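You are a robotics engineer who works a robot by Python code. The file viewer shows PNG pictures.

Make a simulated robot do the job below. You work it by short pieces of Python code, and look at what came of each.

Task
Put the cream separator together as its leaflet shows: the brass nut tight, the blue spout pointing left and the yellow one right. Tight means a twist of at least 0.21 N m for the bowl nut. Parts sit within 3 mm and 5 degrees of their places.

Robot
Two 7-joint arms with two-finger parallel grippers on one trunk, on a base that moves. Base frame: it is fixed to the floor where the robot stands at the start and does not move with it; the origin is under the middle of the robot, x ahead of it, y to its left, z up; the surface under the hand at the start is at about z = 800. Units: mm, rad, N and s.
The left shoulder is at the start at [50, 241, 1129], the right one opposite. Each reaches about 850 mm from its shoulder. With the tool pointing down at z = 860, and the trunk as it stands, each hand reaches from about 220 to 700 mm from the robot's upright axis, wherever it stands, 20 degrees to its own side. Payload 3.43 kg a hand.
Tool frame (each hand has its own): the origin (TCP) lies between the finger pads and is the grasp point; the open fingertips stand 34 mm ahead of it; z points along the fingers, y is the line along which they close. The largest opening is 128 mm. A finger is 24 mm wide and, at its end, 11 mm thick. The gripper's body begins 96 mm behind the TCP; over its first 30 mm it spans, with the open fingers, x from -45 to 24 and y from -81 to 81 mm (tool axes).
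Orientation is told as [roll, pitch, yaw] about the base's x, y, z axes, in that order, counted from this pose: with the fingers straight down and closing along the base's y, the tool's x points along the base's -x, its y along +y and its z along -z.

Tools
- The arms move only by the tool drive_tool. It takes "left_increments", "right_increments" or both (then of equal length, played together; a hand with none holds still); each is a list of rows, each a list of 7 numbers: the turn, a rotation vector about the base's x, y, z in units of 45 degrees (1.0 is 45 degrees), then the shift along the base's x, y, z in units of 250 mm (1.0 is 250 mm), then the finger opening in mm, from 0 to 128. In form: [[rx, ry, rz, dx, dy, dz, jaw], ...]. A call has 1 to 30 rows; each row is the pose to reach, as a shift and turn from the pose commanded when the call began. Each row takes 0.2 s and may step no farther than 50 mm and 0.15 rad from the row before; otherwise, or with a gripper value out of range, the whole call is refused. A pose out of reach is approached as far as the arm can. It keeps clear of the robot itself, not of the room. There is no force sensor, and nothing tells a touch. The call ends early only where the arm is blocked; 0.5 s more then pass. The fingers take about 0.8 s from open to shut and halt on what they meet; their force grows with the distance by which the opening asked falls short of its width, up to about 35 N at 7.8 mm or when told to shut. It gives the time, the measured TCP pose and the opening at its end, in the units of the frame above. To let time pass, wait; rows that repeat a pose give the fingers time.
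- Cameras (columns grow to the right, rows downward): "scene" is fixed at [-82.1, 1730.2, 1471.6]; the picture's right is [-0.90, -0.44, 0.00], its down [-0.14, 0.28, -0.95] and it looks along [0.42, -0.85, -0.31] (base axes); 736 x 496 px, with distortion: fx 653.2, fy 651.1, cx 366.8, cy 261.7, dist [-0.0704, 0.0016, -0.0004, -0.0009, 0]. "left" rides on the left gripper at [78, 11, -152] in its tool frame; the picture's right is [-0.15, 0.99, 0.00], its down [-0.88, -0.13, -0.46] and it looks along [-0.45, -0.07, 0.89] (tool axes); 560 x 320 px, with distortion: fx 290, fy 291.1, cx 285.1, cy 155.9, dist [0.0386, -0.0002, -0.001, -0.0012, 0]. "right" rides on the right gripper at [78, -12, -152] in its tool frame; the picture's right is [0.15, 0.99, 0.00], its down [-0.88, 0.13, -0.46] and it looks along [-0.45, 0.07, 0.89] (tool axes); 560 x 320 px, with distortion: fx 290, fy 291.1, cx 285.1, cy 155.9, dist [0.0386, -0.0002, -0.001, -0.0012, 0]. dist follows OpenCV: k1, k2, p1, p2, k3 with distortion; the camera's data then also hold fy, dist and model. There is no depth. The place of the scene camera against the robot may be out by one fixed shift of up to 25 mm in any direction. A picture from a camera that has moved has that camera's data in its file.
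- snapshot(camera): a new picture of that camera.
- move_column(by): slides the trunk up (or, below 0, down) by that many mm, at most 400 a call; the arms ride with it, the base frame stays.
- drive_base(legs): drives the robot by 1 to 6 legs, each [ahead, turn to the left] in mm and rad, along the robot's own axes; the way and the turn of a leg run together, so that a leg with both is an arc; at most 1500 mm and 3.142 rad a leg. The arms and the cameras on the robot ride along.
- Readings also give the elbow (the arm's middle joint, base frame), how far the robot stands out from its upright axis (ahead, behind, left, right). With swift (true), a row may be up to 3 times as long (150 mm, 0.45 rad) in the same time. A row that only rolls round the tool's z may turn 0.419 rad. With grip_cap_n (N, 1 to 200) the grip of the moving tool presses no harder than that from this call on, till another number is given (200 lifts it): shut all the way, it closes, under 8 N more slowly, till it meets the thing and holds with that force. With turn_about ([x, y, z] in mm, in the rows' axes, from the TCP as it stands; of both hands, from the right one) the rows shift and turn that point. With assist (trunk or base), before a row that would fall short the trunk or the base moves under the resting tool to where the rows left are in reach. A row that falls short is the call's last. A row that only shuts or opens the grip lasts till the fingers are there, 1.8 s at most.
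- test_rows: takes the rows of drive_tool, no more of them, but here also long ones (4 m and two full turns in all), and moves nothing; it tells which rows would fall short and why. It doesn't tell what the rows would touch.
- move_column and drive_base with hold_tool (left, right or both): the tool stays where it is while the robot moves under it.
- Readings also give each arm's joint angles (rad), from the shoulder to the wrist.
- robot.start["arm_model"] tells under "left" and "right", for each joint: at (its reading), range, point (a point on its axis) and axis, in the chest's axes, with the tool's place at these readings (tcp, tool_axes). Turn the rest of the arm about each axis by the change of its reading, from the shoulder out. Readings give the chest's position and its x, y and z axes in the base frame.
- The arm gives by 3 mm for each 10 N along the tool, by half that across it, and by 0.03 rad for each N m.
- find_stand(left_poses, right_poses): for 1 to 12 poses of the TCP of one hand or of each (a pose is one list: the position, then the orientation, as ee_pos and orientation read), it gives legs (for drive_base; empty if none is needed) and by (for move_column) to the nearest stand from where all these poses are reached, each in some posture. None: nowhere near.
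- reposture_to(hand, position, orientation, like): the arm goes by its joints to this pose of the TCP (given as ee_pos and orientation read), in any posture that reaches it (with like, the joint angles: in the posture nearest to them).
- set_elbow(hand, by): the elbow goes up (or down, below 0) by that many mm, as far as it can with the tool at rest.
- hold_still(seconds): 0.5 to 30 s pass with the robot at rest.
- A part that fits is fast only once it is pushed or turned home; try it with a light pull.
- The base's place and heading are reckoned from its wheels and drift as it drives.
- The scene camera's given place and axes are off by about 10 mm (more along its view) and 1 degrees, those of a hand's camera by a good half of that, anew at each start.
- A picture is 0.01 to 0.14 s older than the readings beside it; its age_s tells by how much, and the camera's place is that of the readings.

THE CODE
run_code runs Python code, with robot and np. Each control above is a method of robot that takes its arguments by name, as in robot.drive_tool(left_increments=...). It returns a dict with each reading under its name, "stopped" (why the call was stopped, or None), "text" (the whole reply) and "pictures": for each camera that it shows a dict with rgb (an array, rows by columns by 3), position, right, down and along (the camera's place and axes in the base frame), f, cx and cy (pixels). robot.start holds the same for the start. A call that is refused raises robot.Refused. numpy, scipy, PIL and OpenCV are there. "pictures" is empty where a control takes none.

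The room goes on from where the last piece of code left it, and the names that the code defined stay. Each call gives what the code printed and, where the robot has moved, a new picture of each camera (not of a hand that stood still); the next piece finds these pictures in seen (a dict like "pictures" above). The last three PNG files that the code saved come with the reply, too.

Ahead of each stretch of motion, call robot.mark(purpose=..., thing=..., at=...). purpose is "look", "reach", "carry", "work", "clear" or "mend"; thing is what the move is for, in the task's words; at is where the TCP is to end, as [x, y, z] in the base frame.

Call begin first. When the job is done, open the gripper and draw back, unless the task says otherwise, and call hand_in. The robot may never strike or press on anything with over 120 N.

Request:
begin()

```text
The code runs in /workdir/runs/start0.
t: 0.0
left_ee_pos: [495.4, 151.5, 1148.0]
left_orientation: [0.0, -0.002, 0.001]
left_gripper_width: 128.2
left_joint angles: [1.991, 0.426, -1.4, 1.237, -1.295, 2.011, -2.234]
left_elbow: [315.2, 351.3, 1251.3]
right_ee_pos: [394.0, -195.7, 1195.5]
right_orientation: [0.001, 0.0, 0.0]
right_gripper_width: 128.1
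right_joint angles: [2.269, 0.668, -1.539, 1.566, -0.983, 2.011, -2.101]
right_elbow: [245.0, -419.6, 1296.8]
trunk travel left (down, up): [-300.0, 101.0]
robot x, y, heading: [-3.3, 0.3, 0.0]
stands out: [543.0, 280.0, 420.0, 481.0]
chest position: [0.2, -0.1, 1128.1]
chest axes: [[1.0, 0.0, 0.0], [0.0, 1.0, 0.0], [0.0, 0.0, 1.0]]
at 0 s; pictures: scene, right, left
```

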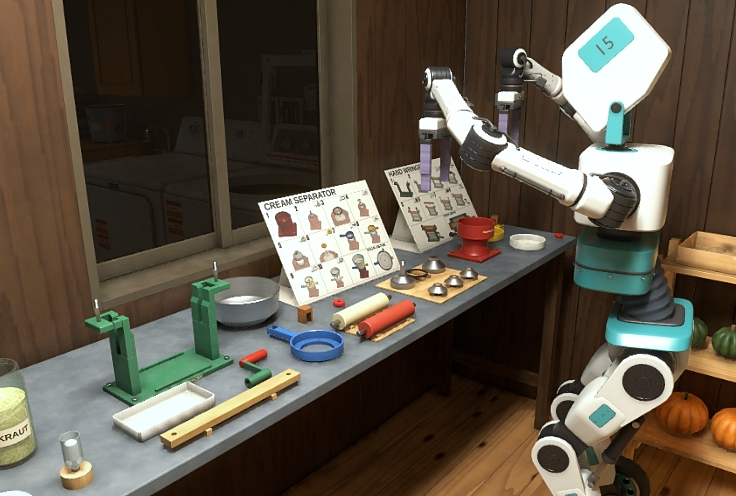

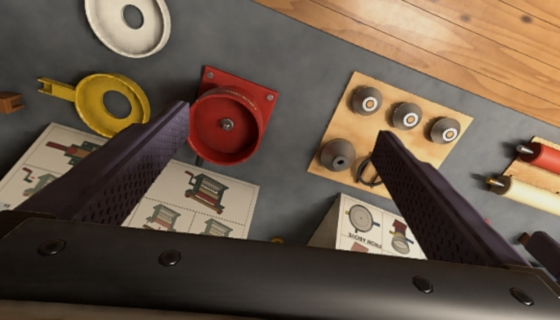

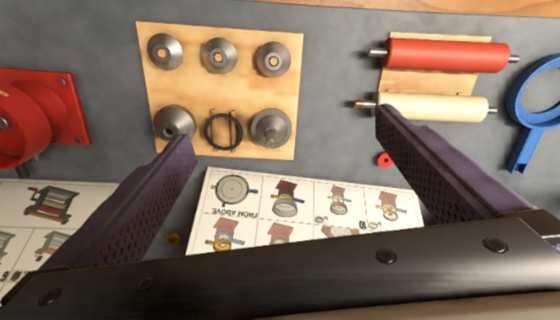

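```python
from PIL import Image
import cv2, json
S=robot.start
print([k for k in S.keys()])
print(S['text'])
for k,p in S['pictures'].items():
    print(k,{a:(b if a!='rgb' else b.shape) for a,b in p.items()})
def up(img,box,s,name):
    x0,y0,x1,y1=box
    im=Image.fromarray(img[y0:y1,x0:x1]).resize(((x1-x0)*s,(y1-y0)*s),Image.LANCZOS); im.save(name)
up(S['pictures']['scene']['rgb'],(250,170,410,315),7,'a.png')
up(S['pictures']['left']['rgb'],(130,0,450,280),4,'b.png')
up(S['pictures']['scene']['rgb'],(260,200,590,370),4,'c.png')
print(json.dumps(S['arm_model'],default=lambda o:np.array(o).tolist()))
```

```text
['stopped', 'text', 't', 'left_ee_pos', 'left_orientation', 'left_gripper_width', 'left_joint angles', 'left_elbow', 'right_ee_pos', 'right_orientation', 'right_gripper_width', 'right_joint angles', 'right_elbow', 'trunk travel left (down, up)', 'robot x, y, heading', 'stands out', 'chest position', 'chest axes', 'pictures', 'arm_model']
t: 0.0
left_ee_pos: [495.4, 151.5, 1148.0]
left_orientation: [0.0, -0.002, 0.001]
left_gripper_width: 128.2
left_joint angles: [1.991, 0.426, -1.4, 1.237, -1.295, 2.011, -2.234]
left_elbow: [315.2, 351.3, 1251.3]
right_ee_pos: [394.0, -195.7, 1195.5]
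right_orientation: [0.001, 0.0, 0.0]
right_gripper_width: 128.1
right_joint angles: [2.269, 0.668, -1.539, 1.566, -0.983, 2.011, -2.101]
right_elbow: [245.0, -419.6, 1296.8]
trunk travel left (down, up): [-300.0, 101.0]
robot x, y, heading: [-3.3, 0.3, 0.0]
stands out: [543.0, 280.0, 420.0, 481.0]
chest position: [0.2, -0.1, 1128.1]
chest axes: [[1.0, 0.0, 0.0], [0.0, 1.0, 0.0], [0.0, 0.0, 1.0]]
scene {'position': array([ -82.1, 1730.2, 1471.6]), 'right': array([-0.8992, -0.4376,  0.    ]), 'down': array([-0.1364,  0.2803, -0.9502]), 'along': array([ 0.4158, -0.8544, -0.3118]), 'f': 653.2, 'cx': 366.8, 'cy': 261.7, 'fy': 651.1, 'dist': array([-0.0704,  0.0016, -0.0004, -0.0009,  0.    ]), 'model': 'radial', 'age_s': 0.038, 'rgb': (496, 736, 3)}
right {'position': array([ 317.6, -206.3, 1346.9]), 'right': array([-0.147 ,  0.9891, -0.    ]), 'down': array([0.8809, 0.131 , 0.4548]), 'along': array([ 0.4499,  0.0668, -0.8906]), 'f': 290.0, 'cx': 285.1, 'cy': 155.9, 'fy': 291.1, 'dist': array([ 0.0386, -0.0002, -0.001 , -0.0012,  0.    ]), 'model': 'radial', 'age_s': 0.046, 'rgb': (320, 560, 3)}
left {'position': array([ 418. ,  163.7, 1299.4]), 'right': array([0.1462, 0.9892, 0.001 ]), 'down': array([ 0.88  , -0.1306,  0.4567]), 'along': array([ 0.4519, -0.0658, -0.8897]), 'f': 290.0, 'cx': 285.1, 'cy': 155.9, 'fy': 291.1, 'dist': array([ 0.0386, -0.0002, -0.001 , -0.0012,  0.    ]), 'model': 'radial', 'age_s': 0.023, 'rgb': (320, 560, 3)}
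{"left": {"at": [1.99194, 0.42638, -1.40045, 1.23761, -1.29469, 2.00992, -2.23402], "range": [[-1.15192, 2.96706], [-0.40143, 2.56563], [-2.56563, 2.56563], [0.03491, 2.51327], [-2.86234, 2.86234], [-2.00713, 2.00713], [-3.00197, 3.00197]], "point": [[50.0, 176.8, 0.0], [50.0, 241.2, 0.0], [127.3, 279.6, 34.6], [313.6, 351.4, 121.8], [380.9, 296.7, 167.6], [494.7, 151.3, 254.3], [494.7, 151.3, 199.3]], "axis": [[0.0, -1.0, 0.0], [-0.4087, 0.0, 0.9127], [-0.8309, -0.4136, -0.3721], [0.4668, -0.1543, -0.8708], [-0.5578, 0.7126, -0.4254], [0.7875, 0.6163, -0.0002], [0.0, 0.0003, 1.0]], "slides": [false, false, false, false, false, false, false], "tcp": [494.7, 151.3, 18.3], "tool_axes": [[-1.0, -0.0008, 0.0], [-0.0008, 1.0, -0.0003], [0.0, -0.0003, -1.0]]}, "right": {"at": [2.26963, 0.66846, -1.53938, 1.56539, -0.9821, 2.00992, -2.1005], "range": [[-1.15192, 2.96706], [-0.40143, 2.56563], [-2.56563, 2.56563], [0.03491, 2.51327], [-2.86234, 2.86234], [-2.00713, 2.00713], [-3.00197, 3.00197]], "point": [[50.0, -176.7, 0.0], [50.0, -241.1, 0.0], [105.9, -298.8, 46.9], [245.3, -417.6, 164.9], [301.2, -355.1, 215.8], [394.5, -195.8, 302.6], [394.5, -195.8, 247.6]], "axis": [[0.0, -1.0, 0.0], [0.6433, 0.0, -0.7656], [0.6008, -0.6198, 0.5048], [-0.6579, -0.0246, 0.7527], [0.4574, 0.781, 0.4252], [-0.8629, 0.5053, -0.0001], [0.0001, 0.0, -1.0]], "slides": [false, false, false, false, false, false, false], "tcp": [394.5, -195.8, 66.6], "tool_axes": [[-1.0, 0.0, -0.0001], [0.0, 1.0, 0.0], [0.0001, 0.0, -1.0]]}}
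at 0 s; pictures: a.png, b.png, c.png
```

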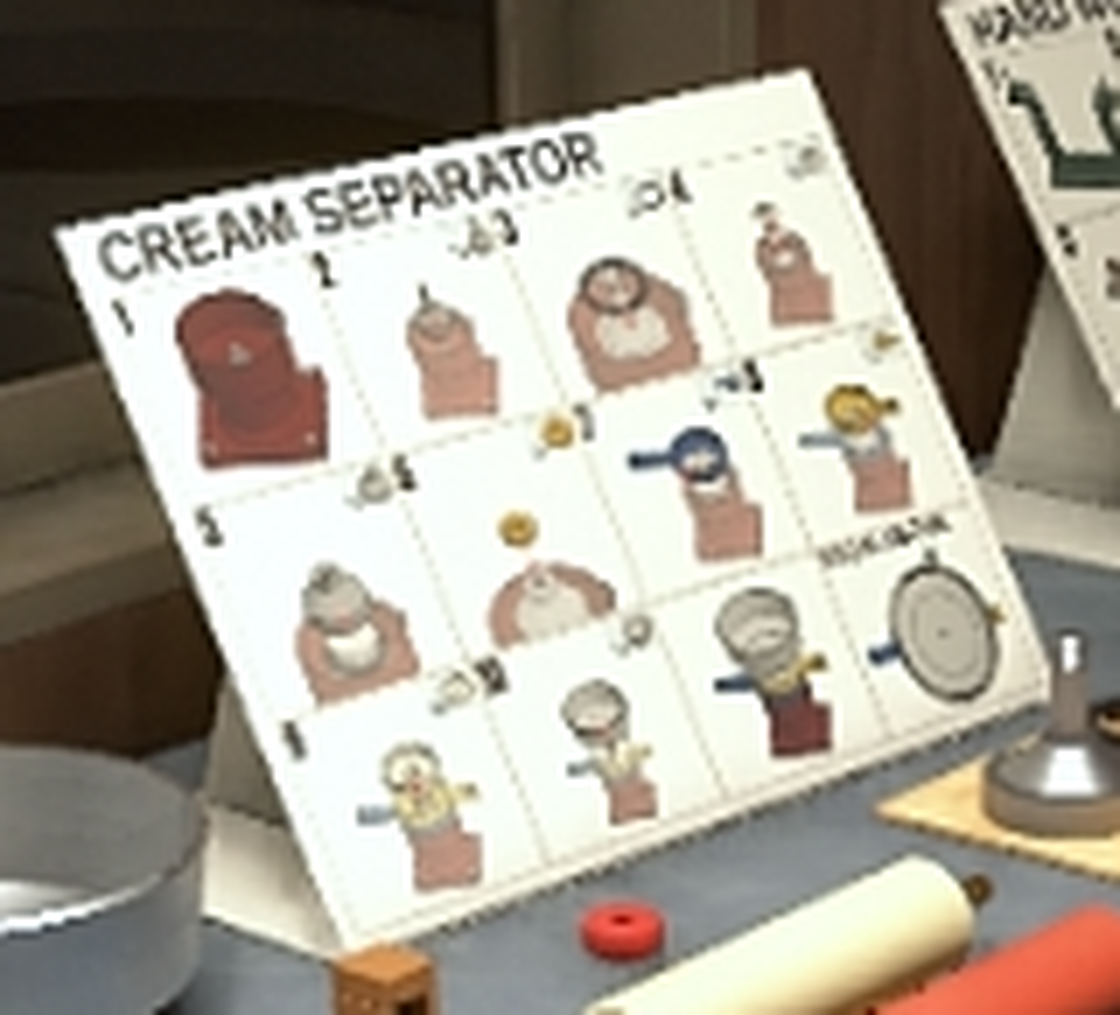

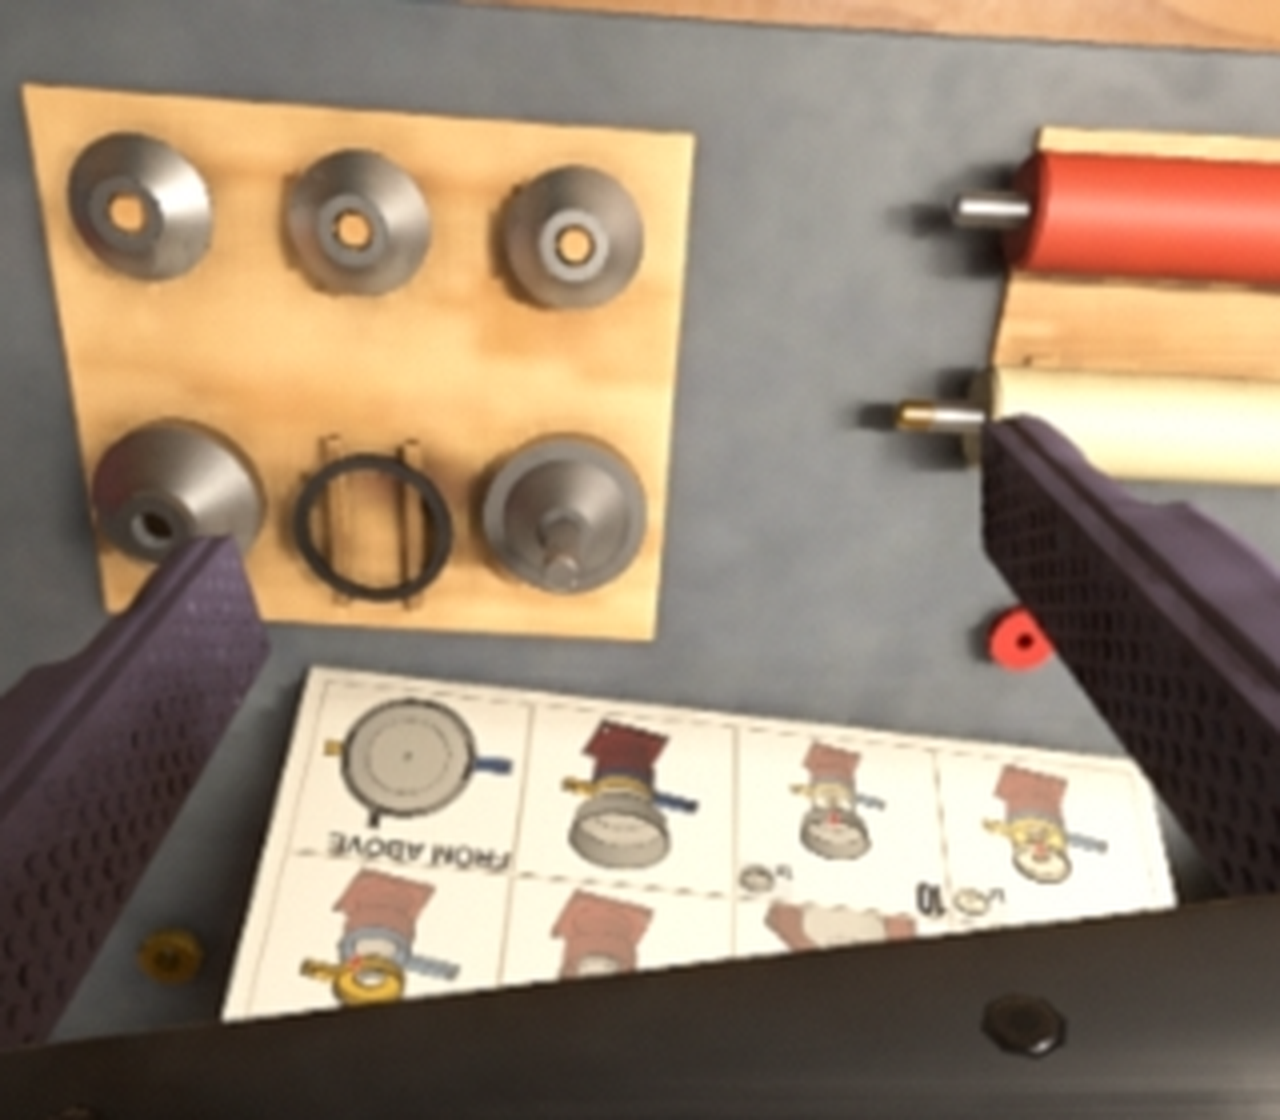

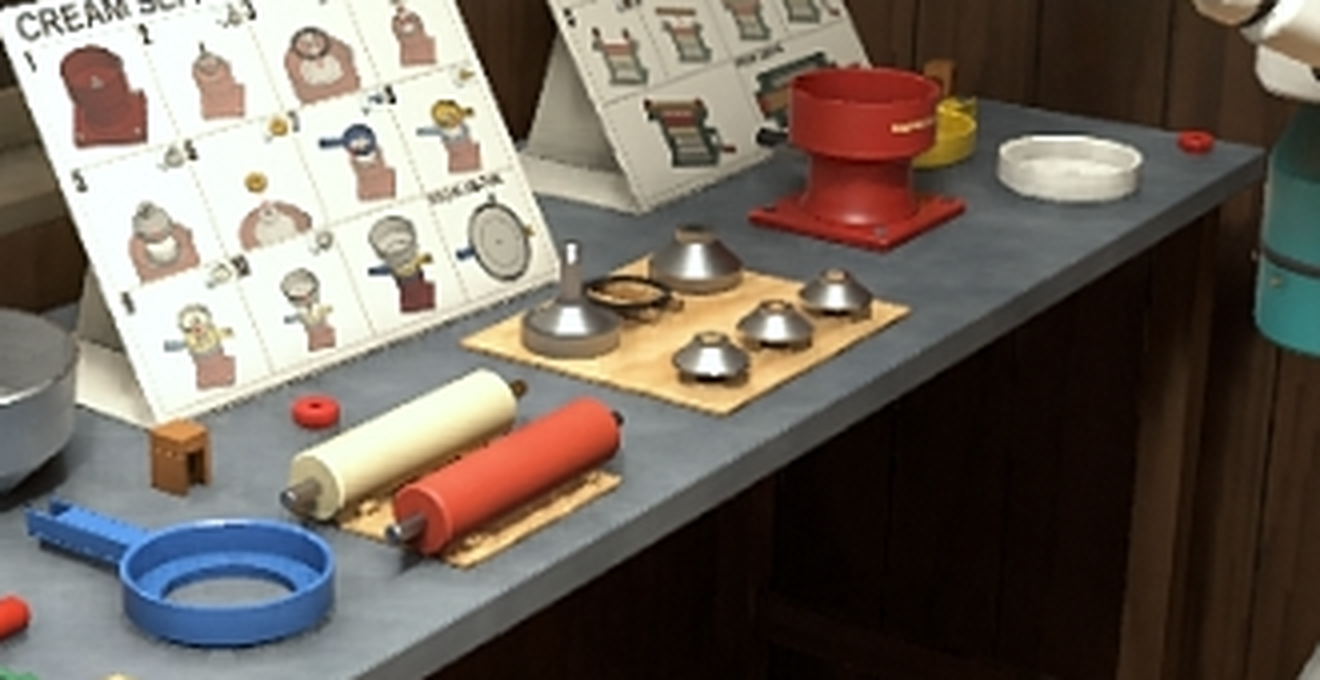

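```python
from scipy.spatial.transform import Rotation as Rot
def Kof(p): return np.array([[p['f'],0,p['cx']],[0,p['fy'],p['cy']],[0,0,1.]])
def Rof(p):
    R=np.array([p['right'],p['down'],p['along']],float)
    u,s,vt=np.linalg.svd(R); return u@vt
def ray(p,uv):
    n=cv2.undistortPoints(np.array(uv,float).reshape(-1,1,2),Kof(p),np.array(p['dist'],float)).reshape(-1,2)
    d=np.c_[n,np.ones(len(n))]@Rof(p)
    return d/np.linalg.norm(d,axis=1,keepdims=True)
def bp(p,uv,z):
    d=ray(p,uv); o=np.array(p['position'],float)
    r=o+d*((z-o[2])/d[:,2])[:,None]
    return r[0] if len(r)==1 else r
def proj(p,X):
    X=np.array(X,float).reshape(-1,3); c=(X-p['position'])@Rof(p).T
    uv,_=cv2.projectPoints(c,np.zeros(3),np.zeros(3),Kof(p),np.array(p['dist'],float))
    return uv.reshape(-1,2)
def tri(*obs):
    A=np.zeros((3,3));b=np.zeros(3)
    for p,uv in obs:
        d=ray(p,uv)[0];M=np.eye(3)-np.outer(d,d);A+=M;b+=M@p['position']
    X=np.linalg.solve(A,b)
    return X,[np.round(proj(p,X)[0]-uv,1) for p,uv in obs]
np.set_printoptions(precision=2,suppress=True,linewidth=160)
from PIL import ImageDraw
def zoom(p,box,s,name,grid=10,gain=1.0,pts=None,gam=1.0):
    img=p['rgb'] if isinstance(p,dict) else p
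    x0,y0,x1,y1=box
    a=img[y0:y1,x0:x1].astype(float)
    a=np.clip(255*(a*gain/255)**gam,0,255).astype(np.uint8)
    im=Image.fromarray(a).resize(((x1-x0)*s,(y1-y0)*s),Image.BICUBIC)
    d=ImageDraw.Draw(im)
    if grid:
        for x in range(-(-x0//grid)*grid,x1,grid):
            X=(x-x0+.5)*s; d.line([(X,0),(X,8)],fill=(0,255,255)); d.text((X+2,8),str(x),fill=(0,255,255))
            for y in range(-(-y0//grid)*grid,y1,grid):
                Y=(y-y0+.5)*s; d.point([(X,Y),(X+1,Y),(X,Y+1),(X+1,Y+1)],fill=(0,255,255))
        for y in range(-(-y0//grid)*grid,y1,grid):
            Y=(y-y0+.5)*s; d.line([(0,Y),(8,Y)],fill=(0,255,255)); d.text((10,Y-4),str(y),fill=(0,255,255))
    if pts is not None:
        for u,v in np.array(pts).reshape(-1,2):
            X=(u-x0+.5)*s;Y=(v-y0+.5)*s; d.ellipse([X-1,Y-1,X+1,Y+1],fill=(0,255,0))
    im.save(name)
P0=S['pictures']
zoom(P0['right'],(0,0,300,260),4,'a.png',20,gam=0.8)
zoom(P0['right'],(260,60,560,300),4,'b.png',20,gam=0.8)
zoom(P0['scene'],(370,205,580,310),6,'c.png',10)
```

```text
at 0 s; pictures: a.png, b.png, c.png
```

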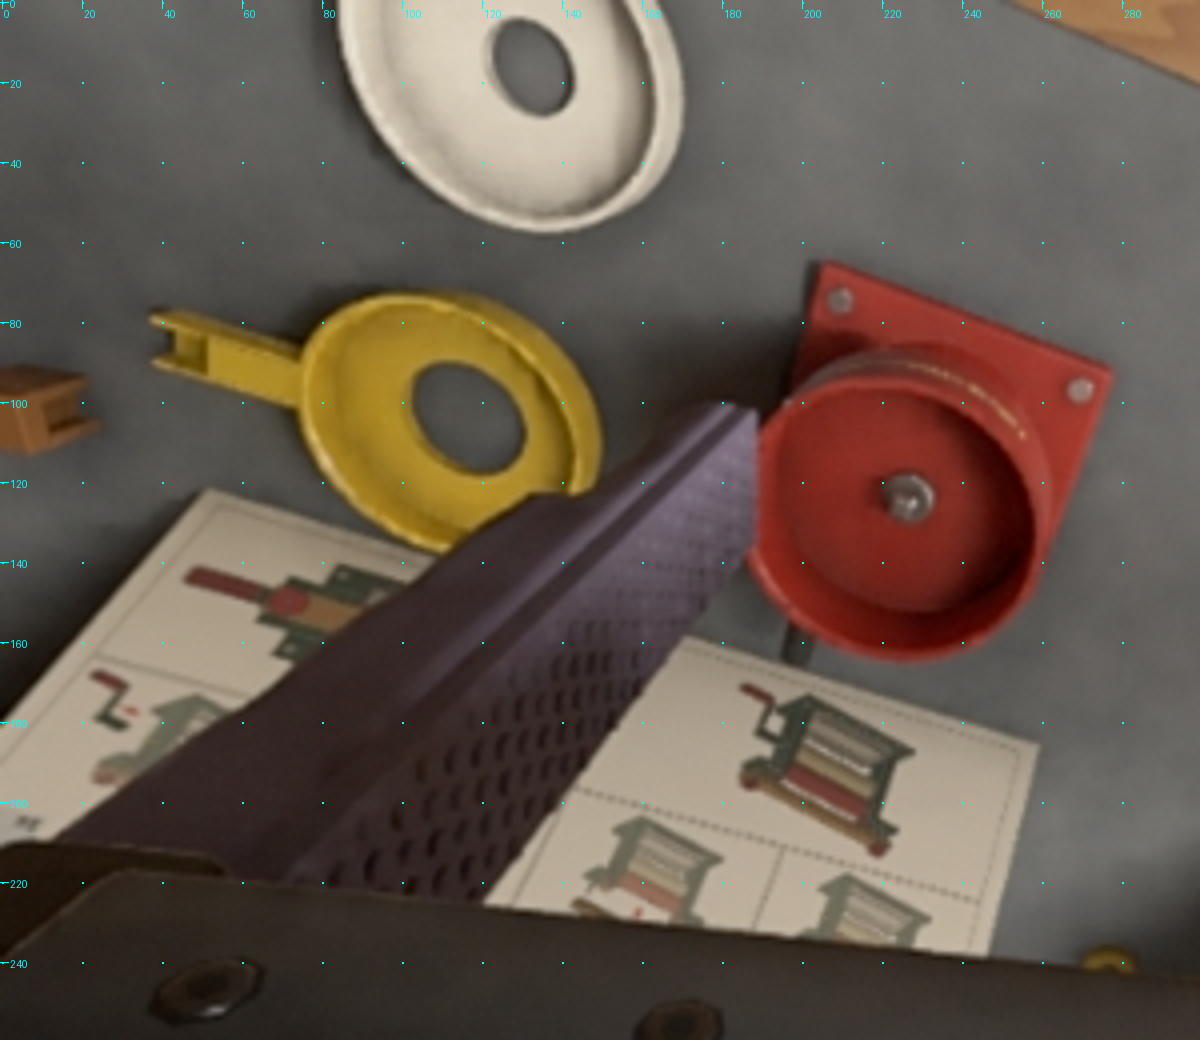

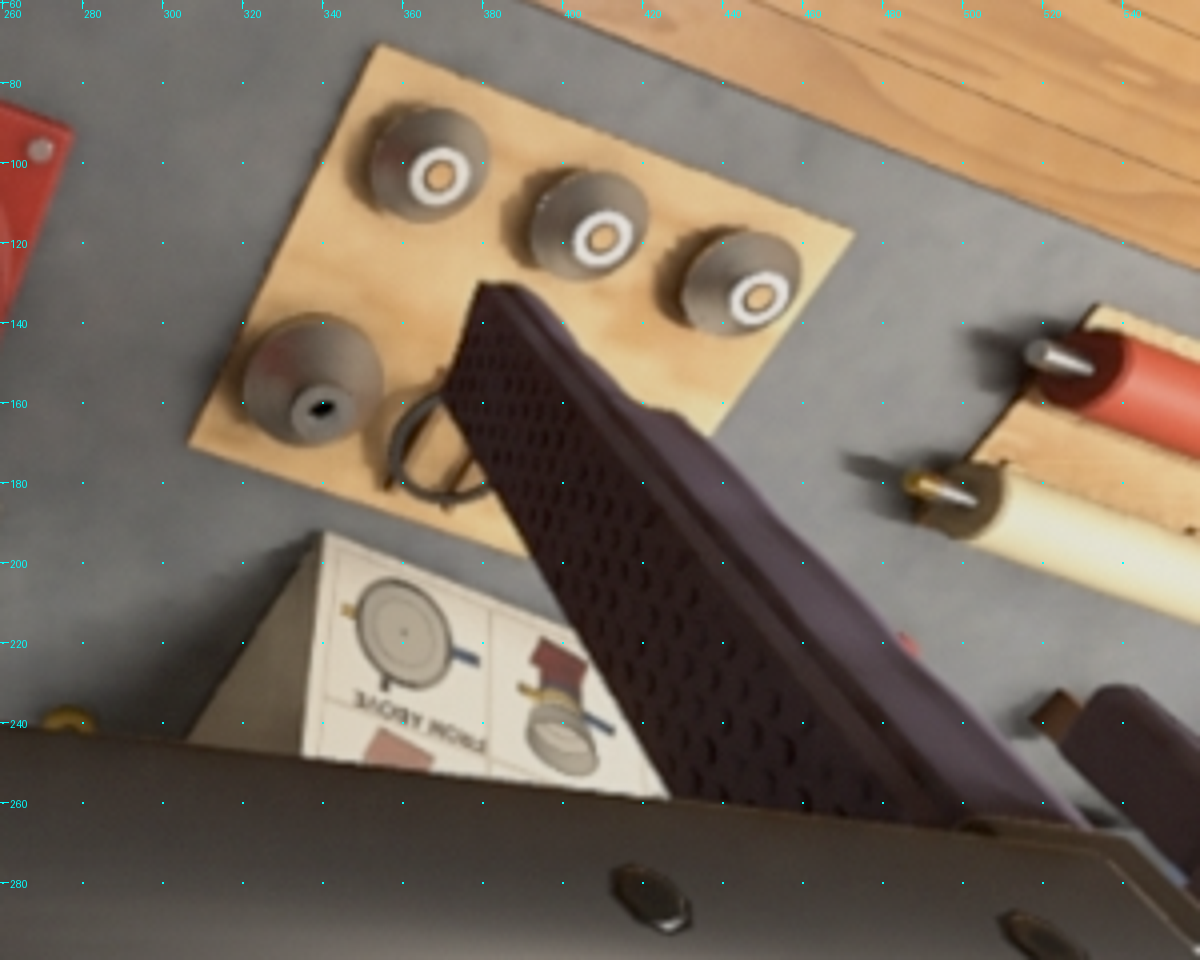

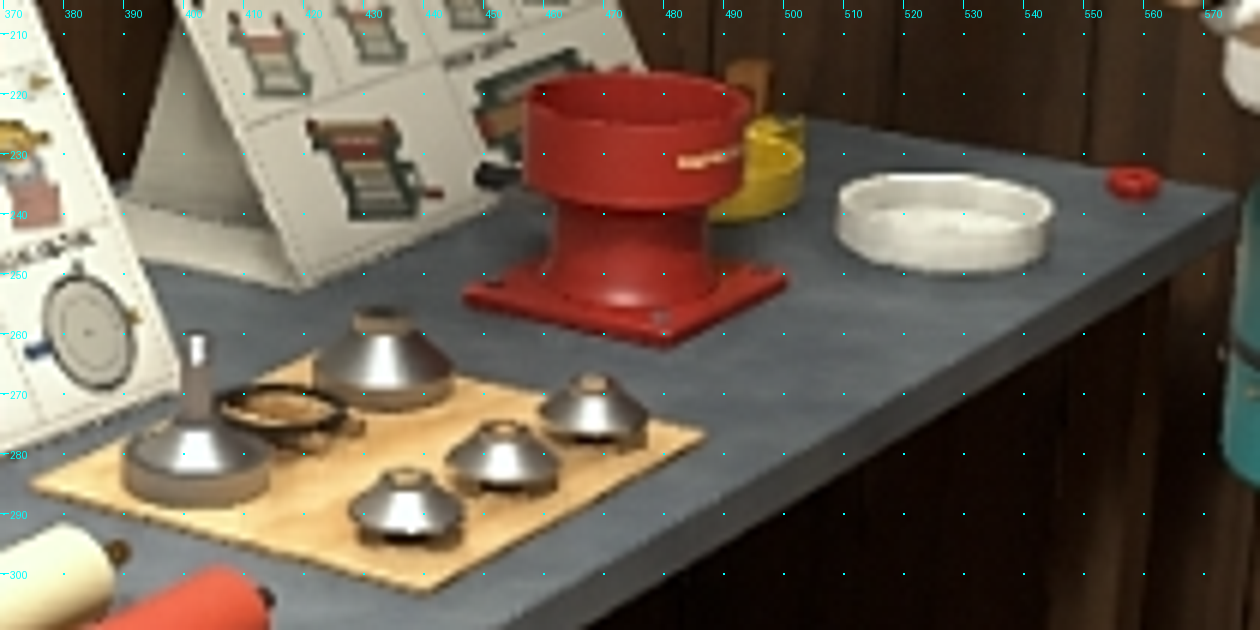

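```python
zoom(P0['left'],(0,0,320,270),4,'a.png',20,gam=0.9)
zoom(P0['left'],(340,0,560,220),5,'b.png',20,gam=0.9)
zoom(P0['scene'],(195,260,365,400),7,'c.png',10)
```

```text
at 0 s; pictures: a.png, b.png, c.png
```

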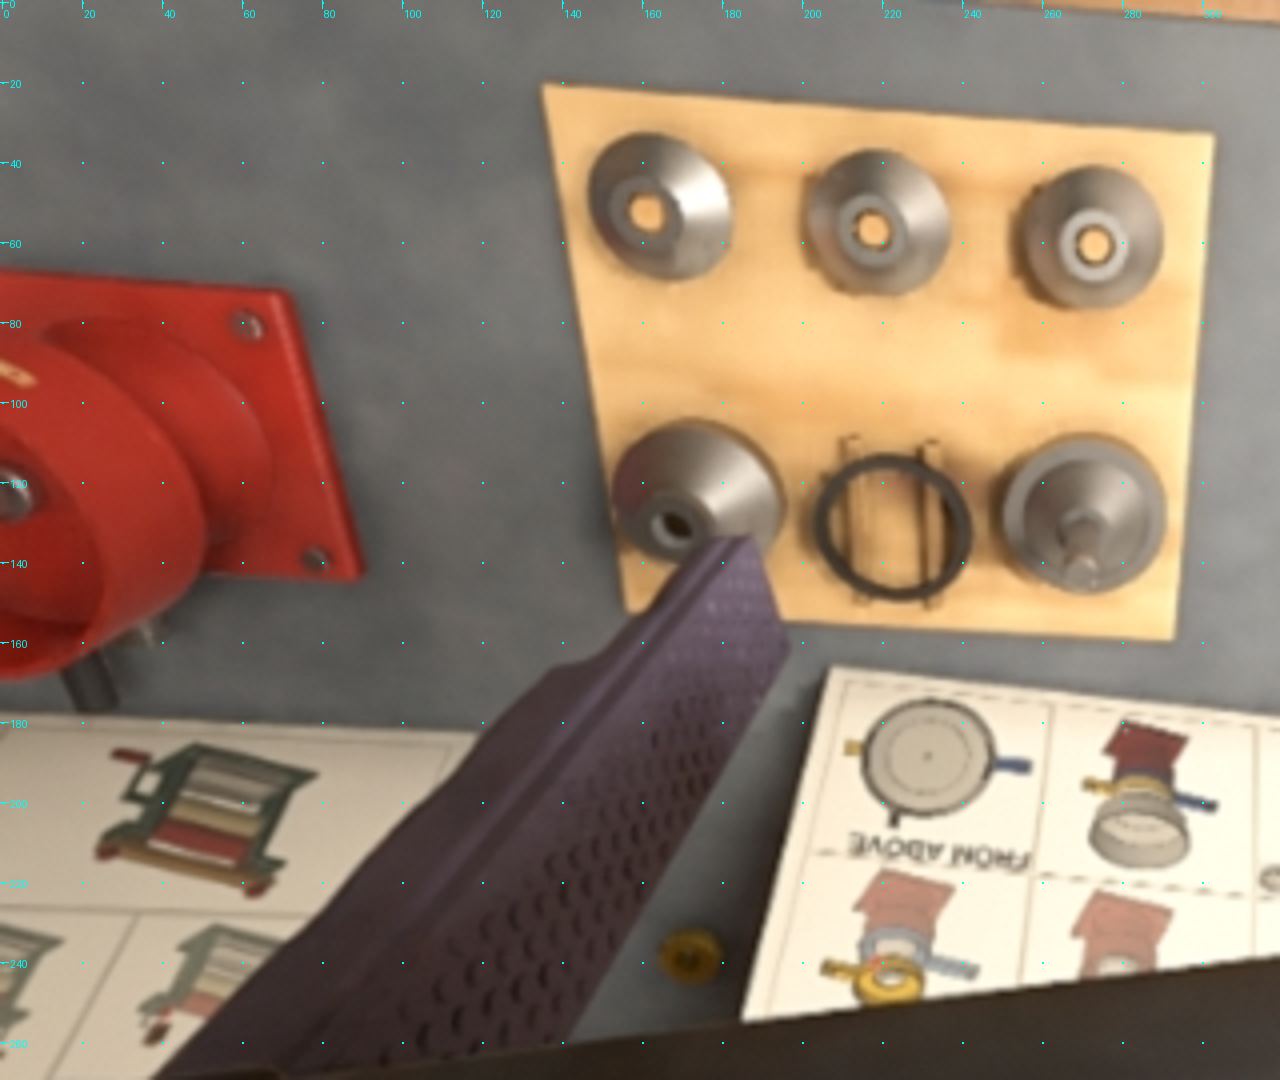

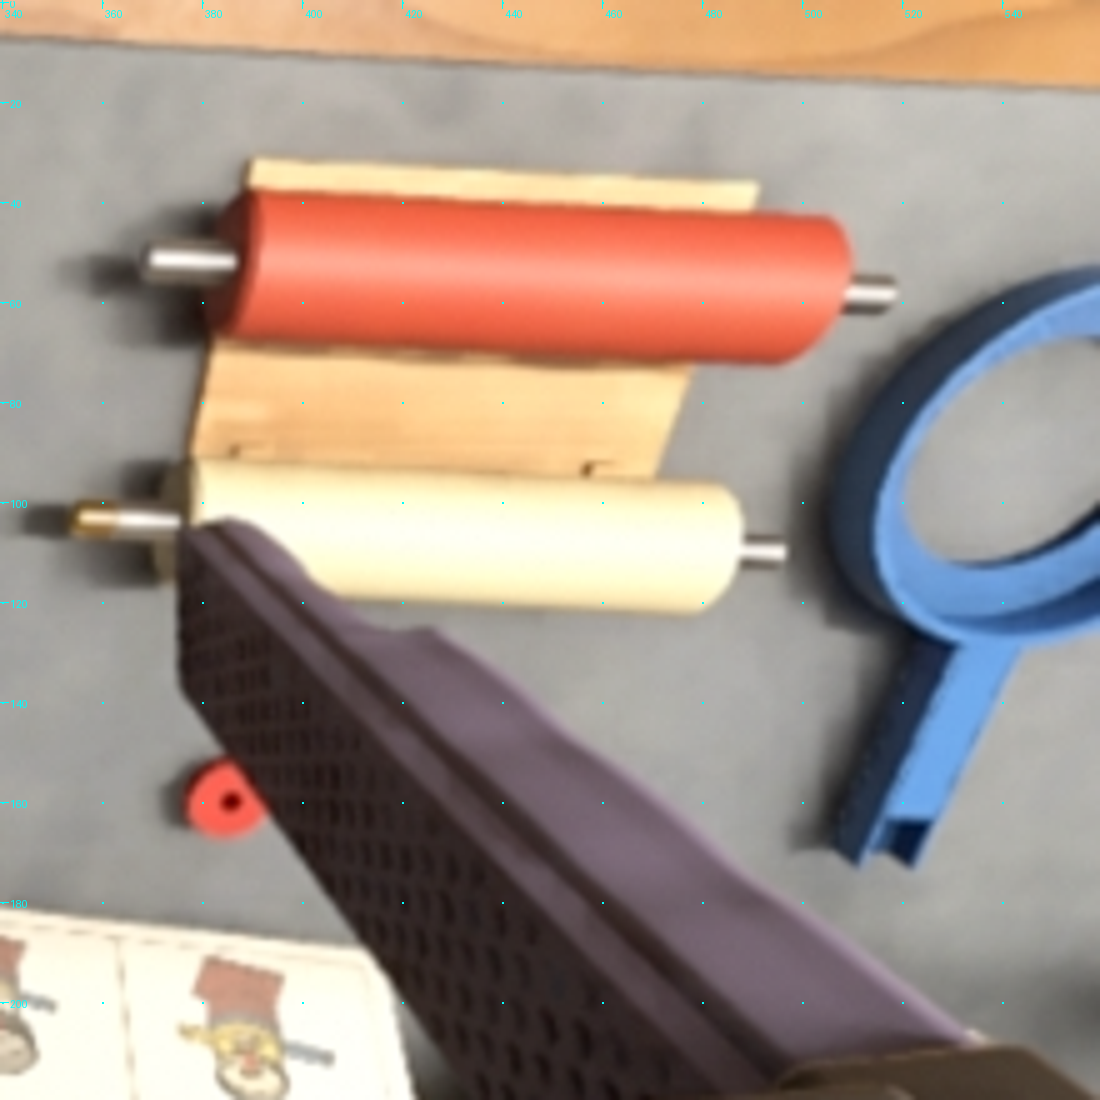

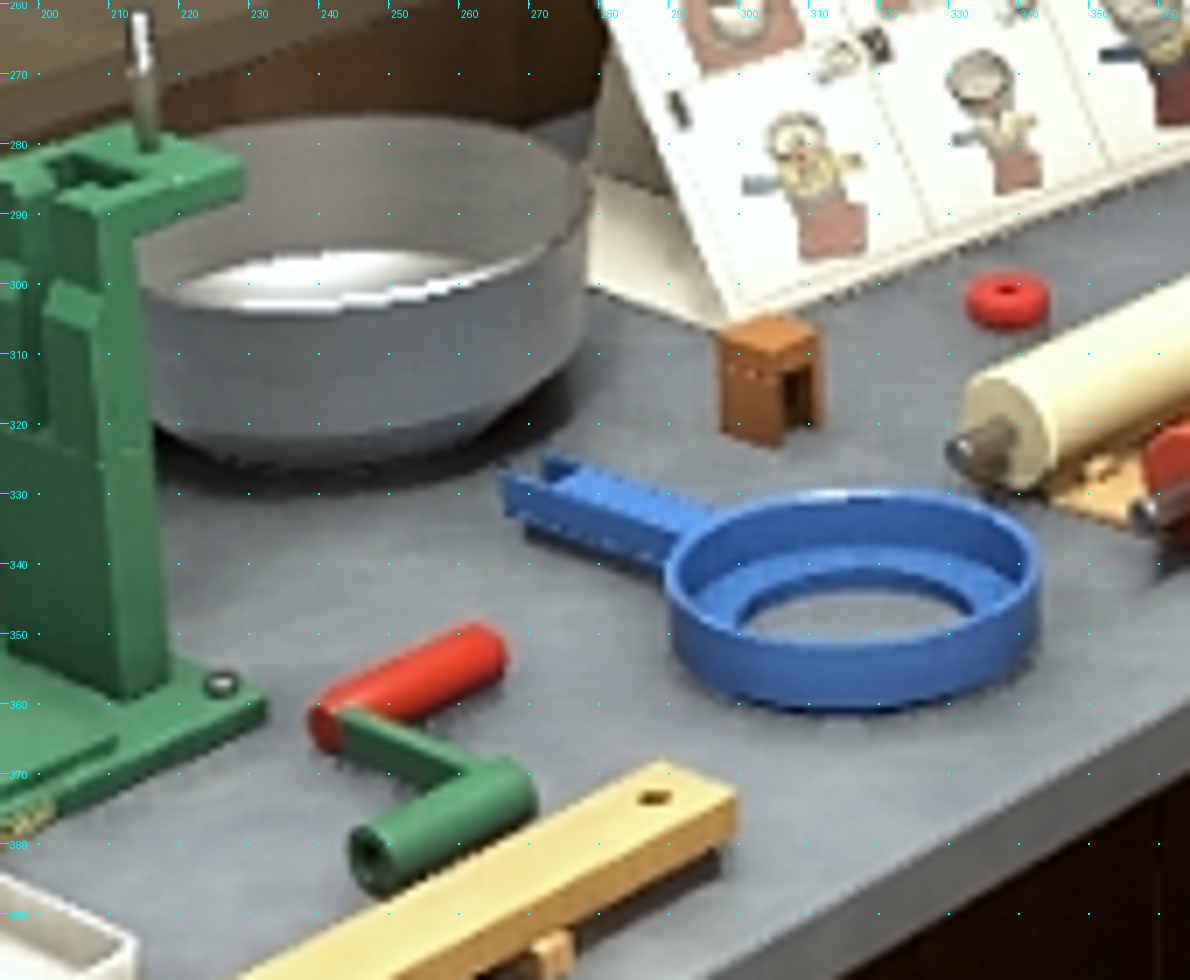

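```python
L,Rr,Sc=P0['left'],P0['right'],P0['scene']
F={
'board_nr':((135,20.3),(353.5,70.2),(487,276.8)),
'board_nl':((302.6,32.7),(472.8,117.5),(440.5,302.3)),
'board_fr':((155.5,152),(306.5,170),None),
'board_fl':((292.8,159),None,(374.5,285)),
'disc1':((161,52.3),(369.2,103),(468.3,268.2)),
'disc2':((217.3,56.7),(409.8,118.8),(453.3,276)),
'disc3':((273,60.3),(449,133.6),(437,284)),
'hood':((168.3,130.2),(339.8,161.5),(433,256.7)),
'stem':((269.5,141.5),None,(402.2,260)),
'ring':((222.5,131),None,(416.3,272.5)),
'leaf_br':((207.2,165.7),(340.3,192.3),None),
'screw':((61.3,80.5),(269.4,96.5),(479.5,257.2)),
'plate_nl':((71.5,71.5),(277.3,92.3),(480,260)),
'spindle':((1,122.5),(226.5,124.5),None),
'nut':((171.7,238.3),(276.5,241),None),
'wr_br':((118,182.5),(259.3,185.3),(419.5,252.3)),
'roll':((368,51.5),(520,147.5),None),
'brassend':((355,103),(488,179.6),(388.5,296.5)),
}
for k,(a,b,c) in F.items():
    if a and b:
        X,e=tri((L,a),(Rr,b)); print(k,'LR',X,e, 'scene err',(proj(Sc,X)[0]-c) if c else '')
    elif a and c:
        X,e=tri((L,a),(Sc,c)); print(k,'LS',X,e)
```

```text
board_nr LR [404.63 -67.16 798.3 ] [array([-0.2, -1.9]), array([-0.7,  1.4])] scene err [-3.55  8.06]
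board_nl LR [458.74 186.49 798.87] [array([ 0.1, -1.1]), array([-0.5,  0.7])] scene err [-3.33  8.59]
board_fr LR [ 623.93 -114.61  800.59] [array([ 0.1, -1.6]), array([-0.4,  1.3])] scene err 
board_fl LS [666.86 141.66 825.18] [array([-0.1, -0.2]), array([-0.1, -0.1])]
disc1 LR [452.11 -31.55 828.87] [array([-0.1, -1.7]), array([-0.6,  1.2])] scene err [-3.24  8.32]
disc2 LR [470.14  51.37 829.74] [array([ 0. , -1.5]), array([-0.6,  1.1])] scene err [-3.21  7.99]
disc3 LR [487.96 135.09 829.12] [array([ 0.1, -1.2]), array([-0.5,  0.8])] scene err [-3.    8.61]
hood LR [573.15 -58.76 837.84] [array([ 0. , -1.1]), array([-0.3,  0.9])] scene err [-2.96  8.68]
stem LS [592.62 114.9  903.  ] [array([0.1, 0.3]), array([0.2, 0.1])]
ring LS [585.27  31.36 841.87] [array([-0.7, -1.5]), array([-0.9, -0.3])]
leaf_br LR [669.71 -27.73 798.09] [array([ 0. , -0.9]), array([-0.2,  0.7])] scene err 
screw LR [ 473.66 -214.23  807.98] [array([-0.2, -2.1]), array([-0.6,  1.7])] scene err [-3.71  7.49]
plate_nl LR [ 464.93 -200.11  796.69] [array([-0.1, -1.1]), array([-0.3,  0.9])] scene err [-3.05  9.64]
spindle LR [ 514.01 -280.7   873.55] [array([-0. , -1.6]), array([-0.4,  1.3])] scene err 
nut LR [ 833.45 -151.81  801.7 ] [array([ 0.1, -1.5]), array([-0.3,  1.3])] scene err 
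wr_br LR [ 679.22 -211.83  798.72] [array([ 0.1, -1.5]), array([-0.4,  1.3])] scene err [-3.34  6.75]
roll LR [497.32 281.53 826.82] [array([ 0.2, -1.3]), array([-0.6,  0.8])] scene err 
brassend LR [577.23 259.99 822.06] [array([ 0.1, -1. ]), array([-0.4,  0.7])] scene err [-2.68  8.43]
at 0 s; pictures: none, as the robot has not moved
```

```python
from scipy.optimize import least_squares
import copy
Xs=[];us=[]
for k,(a,b,c) in F.items():
    if a and b and c and k not in('plate_nl',):
        Xs.append(tri((L,a),(Rr,b))[0]);us.append(c)
Xs=np.array(Xs);us=np.array(us)
def adj(p,d):
    q=dict(p); R=Rof(p)@Rot.from_rotvec(d[3:6]).as_matrix().T
    q['position']=np.array(p['position'])+d[:3]; q['right'],q['down'],q['along']=R; return q
def res(d): return np.r_[(proj(adj(Sc,d),Xs)-us).ravel()/0.7,d[:3]/15,d[3:]/0.015]
dsc=least_squares(res,np.zeros(6)).x; print(dsc[:3],np.degrees(dsc[3:]),res(dsc))
Sc2=adj(Sc,dsc)
ims=[robot.snapshot(camera='scene')['pictures']['scene']['rgb'].astype(float) for i in range(8)]
avg=np.mean(ims,0); print('noise',np.std(ims,0).mean())
c=np.array([[257.9,202.6],[365.6,179.7],[400.5,269.5],[299.2,305.2]],np.float32)
W,H=1400,1050
Hm=cv2.getPerspectiveTransform(c,np.array([[0,0],[W,0],[W,H],[0,H]],np.float32))
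o=cv2.warpPerspective(avg.astype(np.float32),Hm,(W,H),flags=cv2.INTER_LANCZOS4)
Image.fromarray(np.clip(255*(np.clip(o,0,255)/255)**1.6,0,255).astype(np.uint8)).save('a.png')
print('leaf BL',bp(Sc2,(299.2,305.2),799),'BR',bp(Sc2,(400.5,269.5),799))
print('bench front',bp(Sc2,[(575,237),(460,306),(365,360),(270,412)],799))
print('blue',bp(Sc2,[(316.5,340),(289.5,341),(343,339.5),(269,326)],825))
print('blue L',bp(L,[(535,127.5),(515,101),(517,172)],825))
```

```text
[ -4.11  -1.27 -16.23] [ 0.31 -0.09  0.34] [-0.21  0.01 -0.3   0.15  0.09  0.29  0.01 -0.36  0.17  0.31  0.34  1.1  -0.39 -0.36 -0.11 -1.02  0.37 -0.11 -0.27 -0.08 -1.08  0.36 -0.11  0.39]
noise 0.6845864010995966
leaf BL [789.04 367.94 799.  ] BR [662.72 -15.38 799.  ]
bench front [[ 237.39 -617.6   799.  ]
 [ 402.76  188.28  799.  ]
 [ 490.02  576.87  799.  ]
 [ 555.2   848.33  799.  ]]
blue [[609.2  581.92 825.  ]
 [661.02 613.06 825.  ]
 [556.81 553.53 825.  ]
 [749.56 564.38 825.  ]]
blue L [[668.36 559.98 825.  ]
 [614.85 517.54 825.  ]
 [755.54 549.21 825.  ]]
at 0 s; pictures: a.png
```

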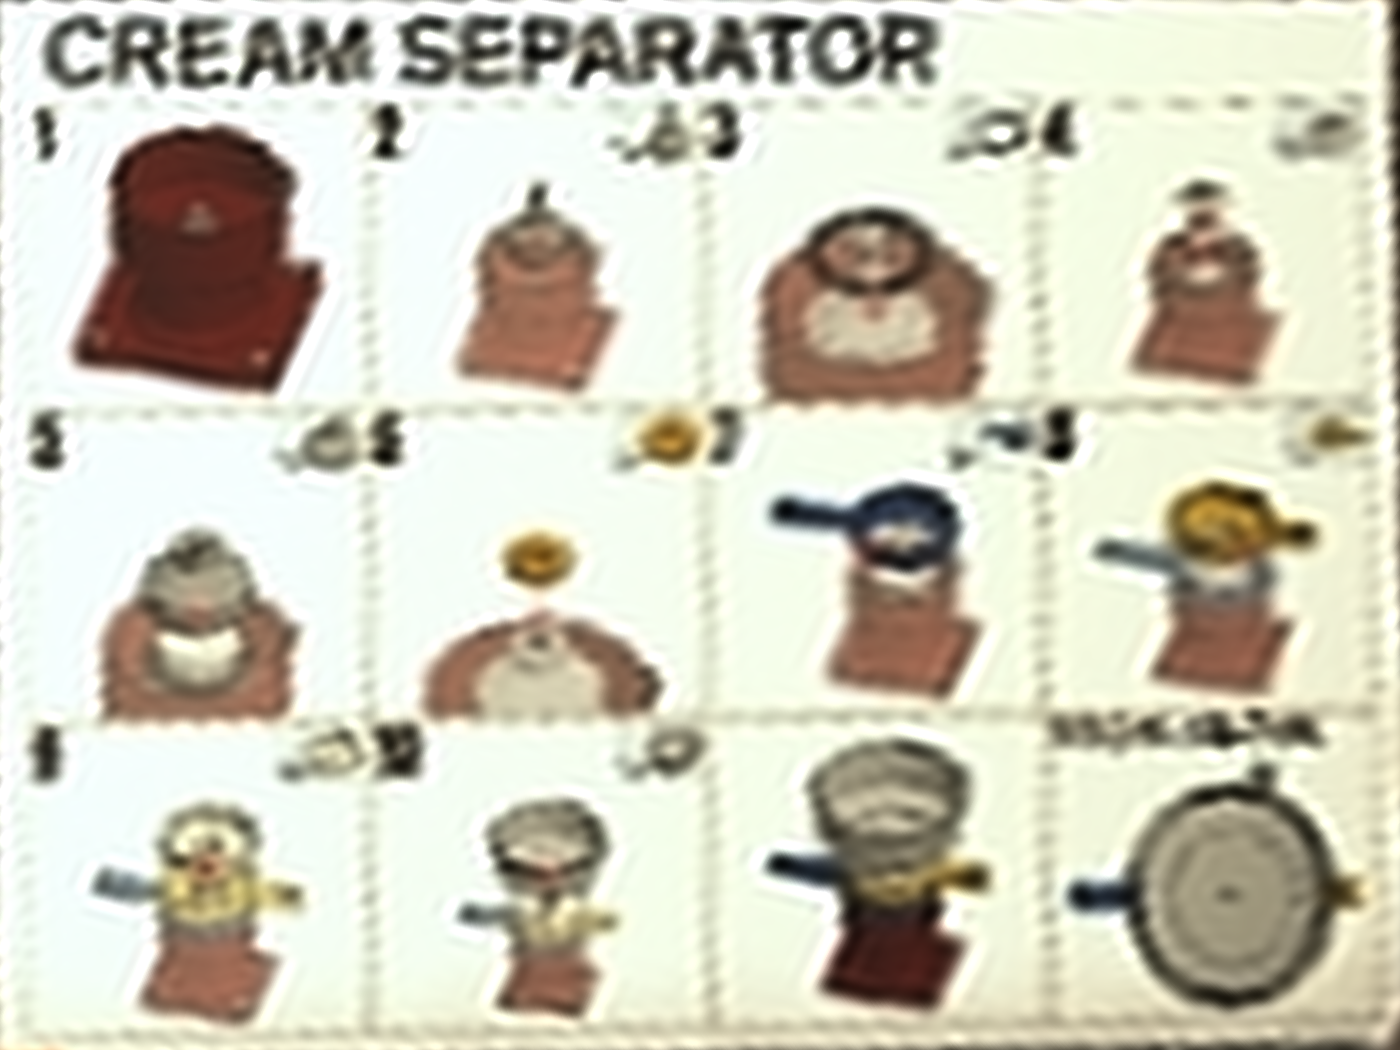

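```python
avg8=avg.astype(np.uint8)
zoom(avg8,(400,200,736,496),4,'a.png',20,gam=0.55)
zoom(avg8,(240,120,520,320),5,'b.png',20,gam=0.9)
def to_uv(X,ang=np.radians(-11.7)):
    X=np.array(X,float);c,s=np.cos(ang),np.sin(ang)
    return np.stack([X[...,0]*c+X[...,1]*s,-X[...,0]*s+X[...,1]*c,X[...,2]],-1)
def on_plane(p,uv,n,d):
    r=ray(p,uv);o=p['position'];t=(d-np.dot(n,o))/(r@n);return o+r*t[:,None]
print('knee etc on y=80',on_plane(Sc2,[(532,460),(575,270),(607,335),(548,420),(583,375)],np.array([0,1,0.]),60))
print('L leaflet bottom',bp(L,[(207.2,165.7),(414,189.5)],799))
print('R wringer leaflet bottom',bp(Rr,[(51,121.3),(259.3,185.3)],799))
print('bench edge',bp(L,[(250,1),(340,7),(555,17)],799),bp(Rr,[(252,0),(392,59),(558,126)],799))
```

```text
knee etc on y=80 [[198.79  60.   294.54]
 [135.59  60.   899.86]
 [ 36.29  60.   733.12]
 [165.28  60.   440.6 ]
 [ 84.79  60.   603.74]]
L leaflet bottom [[671.1  -27.97 799.  ]
 [787.34 376.7  799.  ]]
R wringer leaflet bottom [[ 587.17 -627.84  799.  ]
 [ 675.57 -211.4   799.  ]]
bench edge [[405.7  112.68 799.  ]
 [433.48 246.59 799.  ]
 [499.77 565.75 799.  ]] [[ 317.96 -261.31  799.  ]
 [ 373.29   -3.43  799.  ]
 [ 451.35  354.79  799.  ]]
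at 0 s; pictures: a.png, b.png
```

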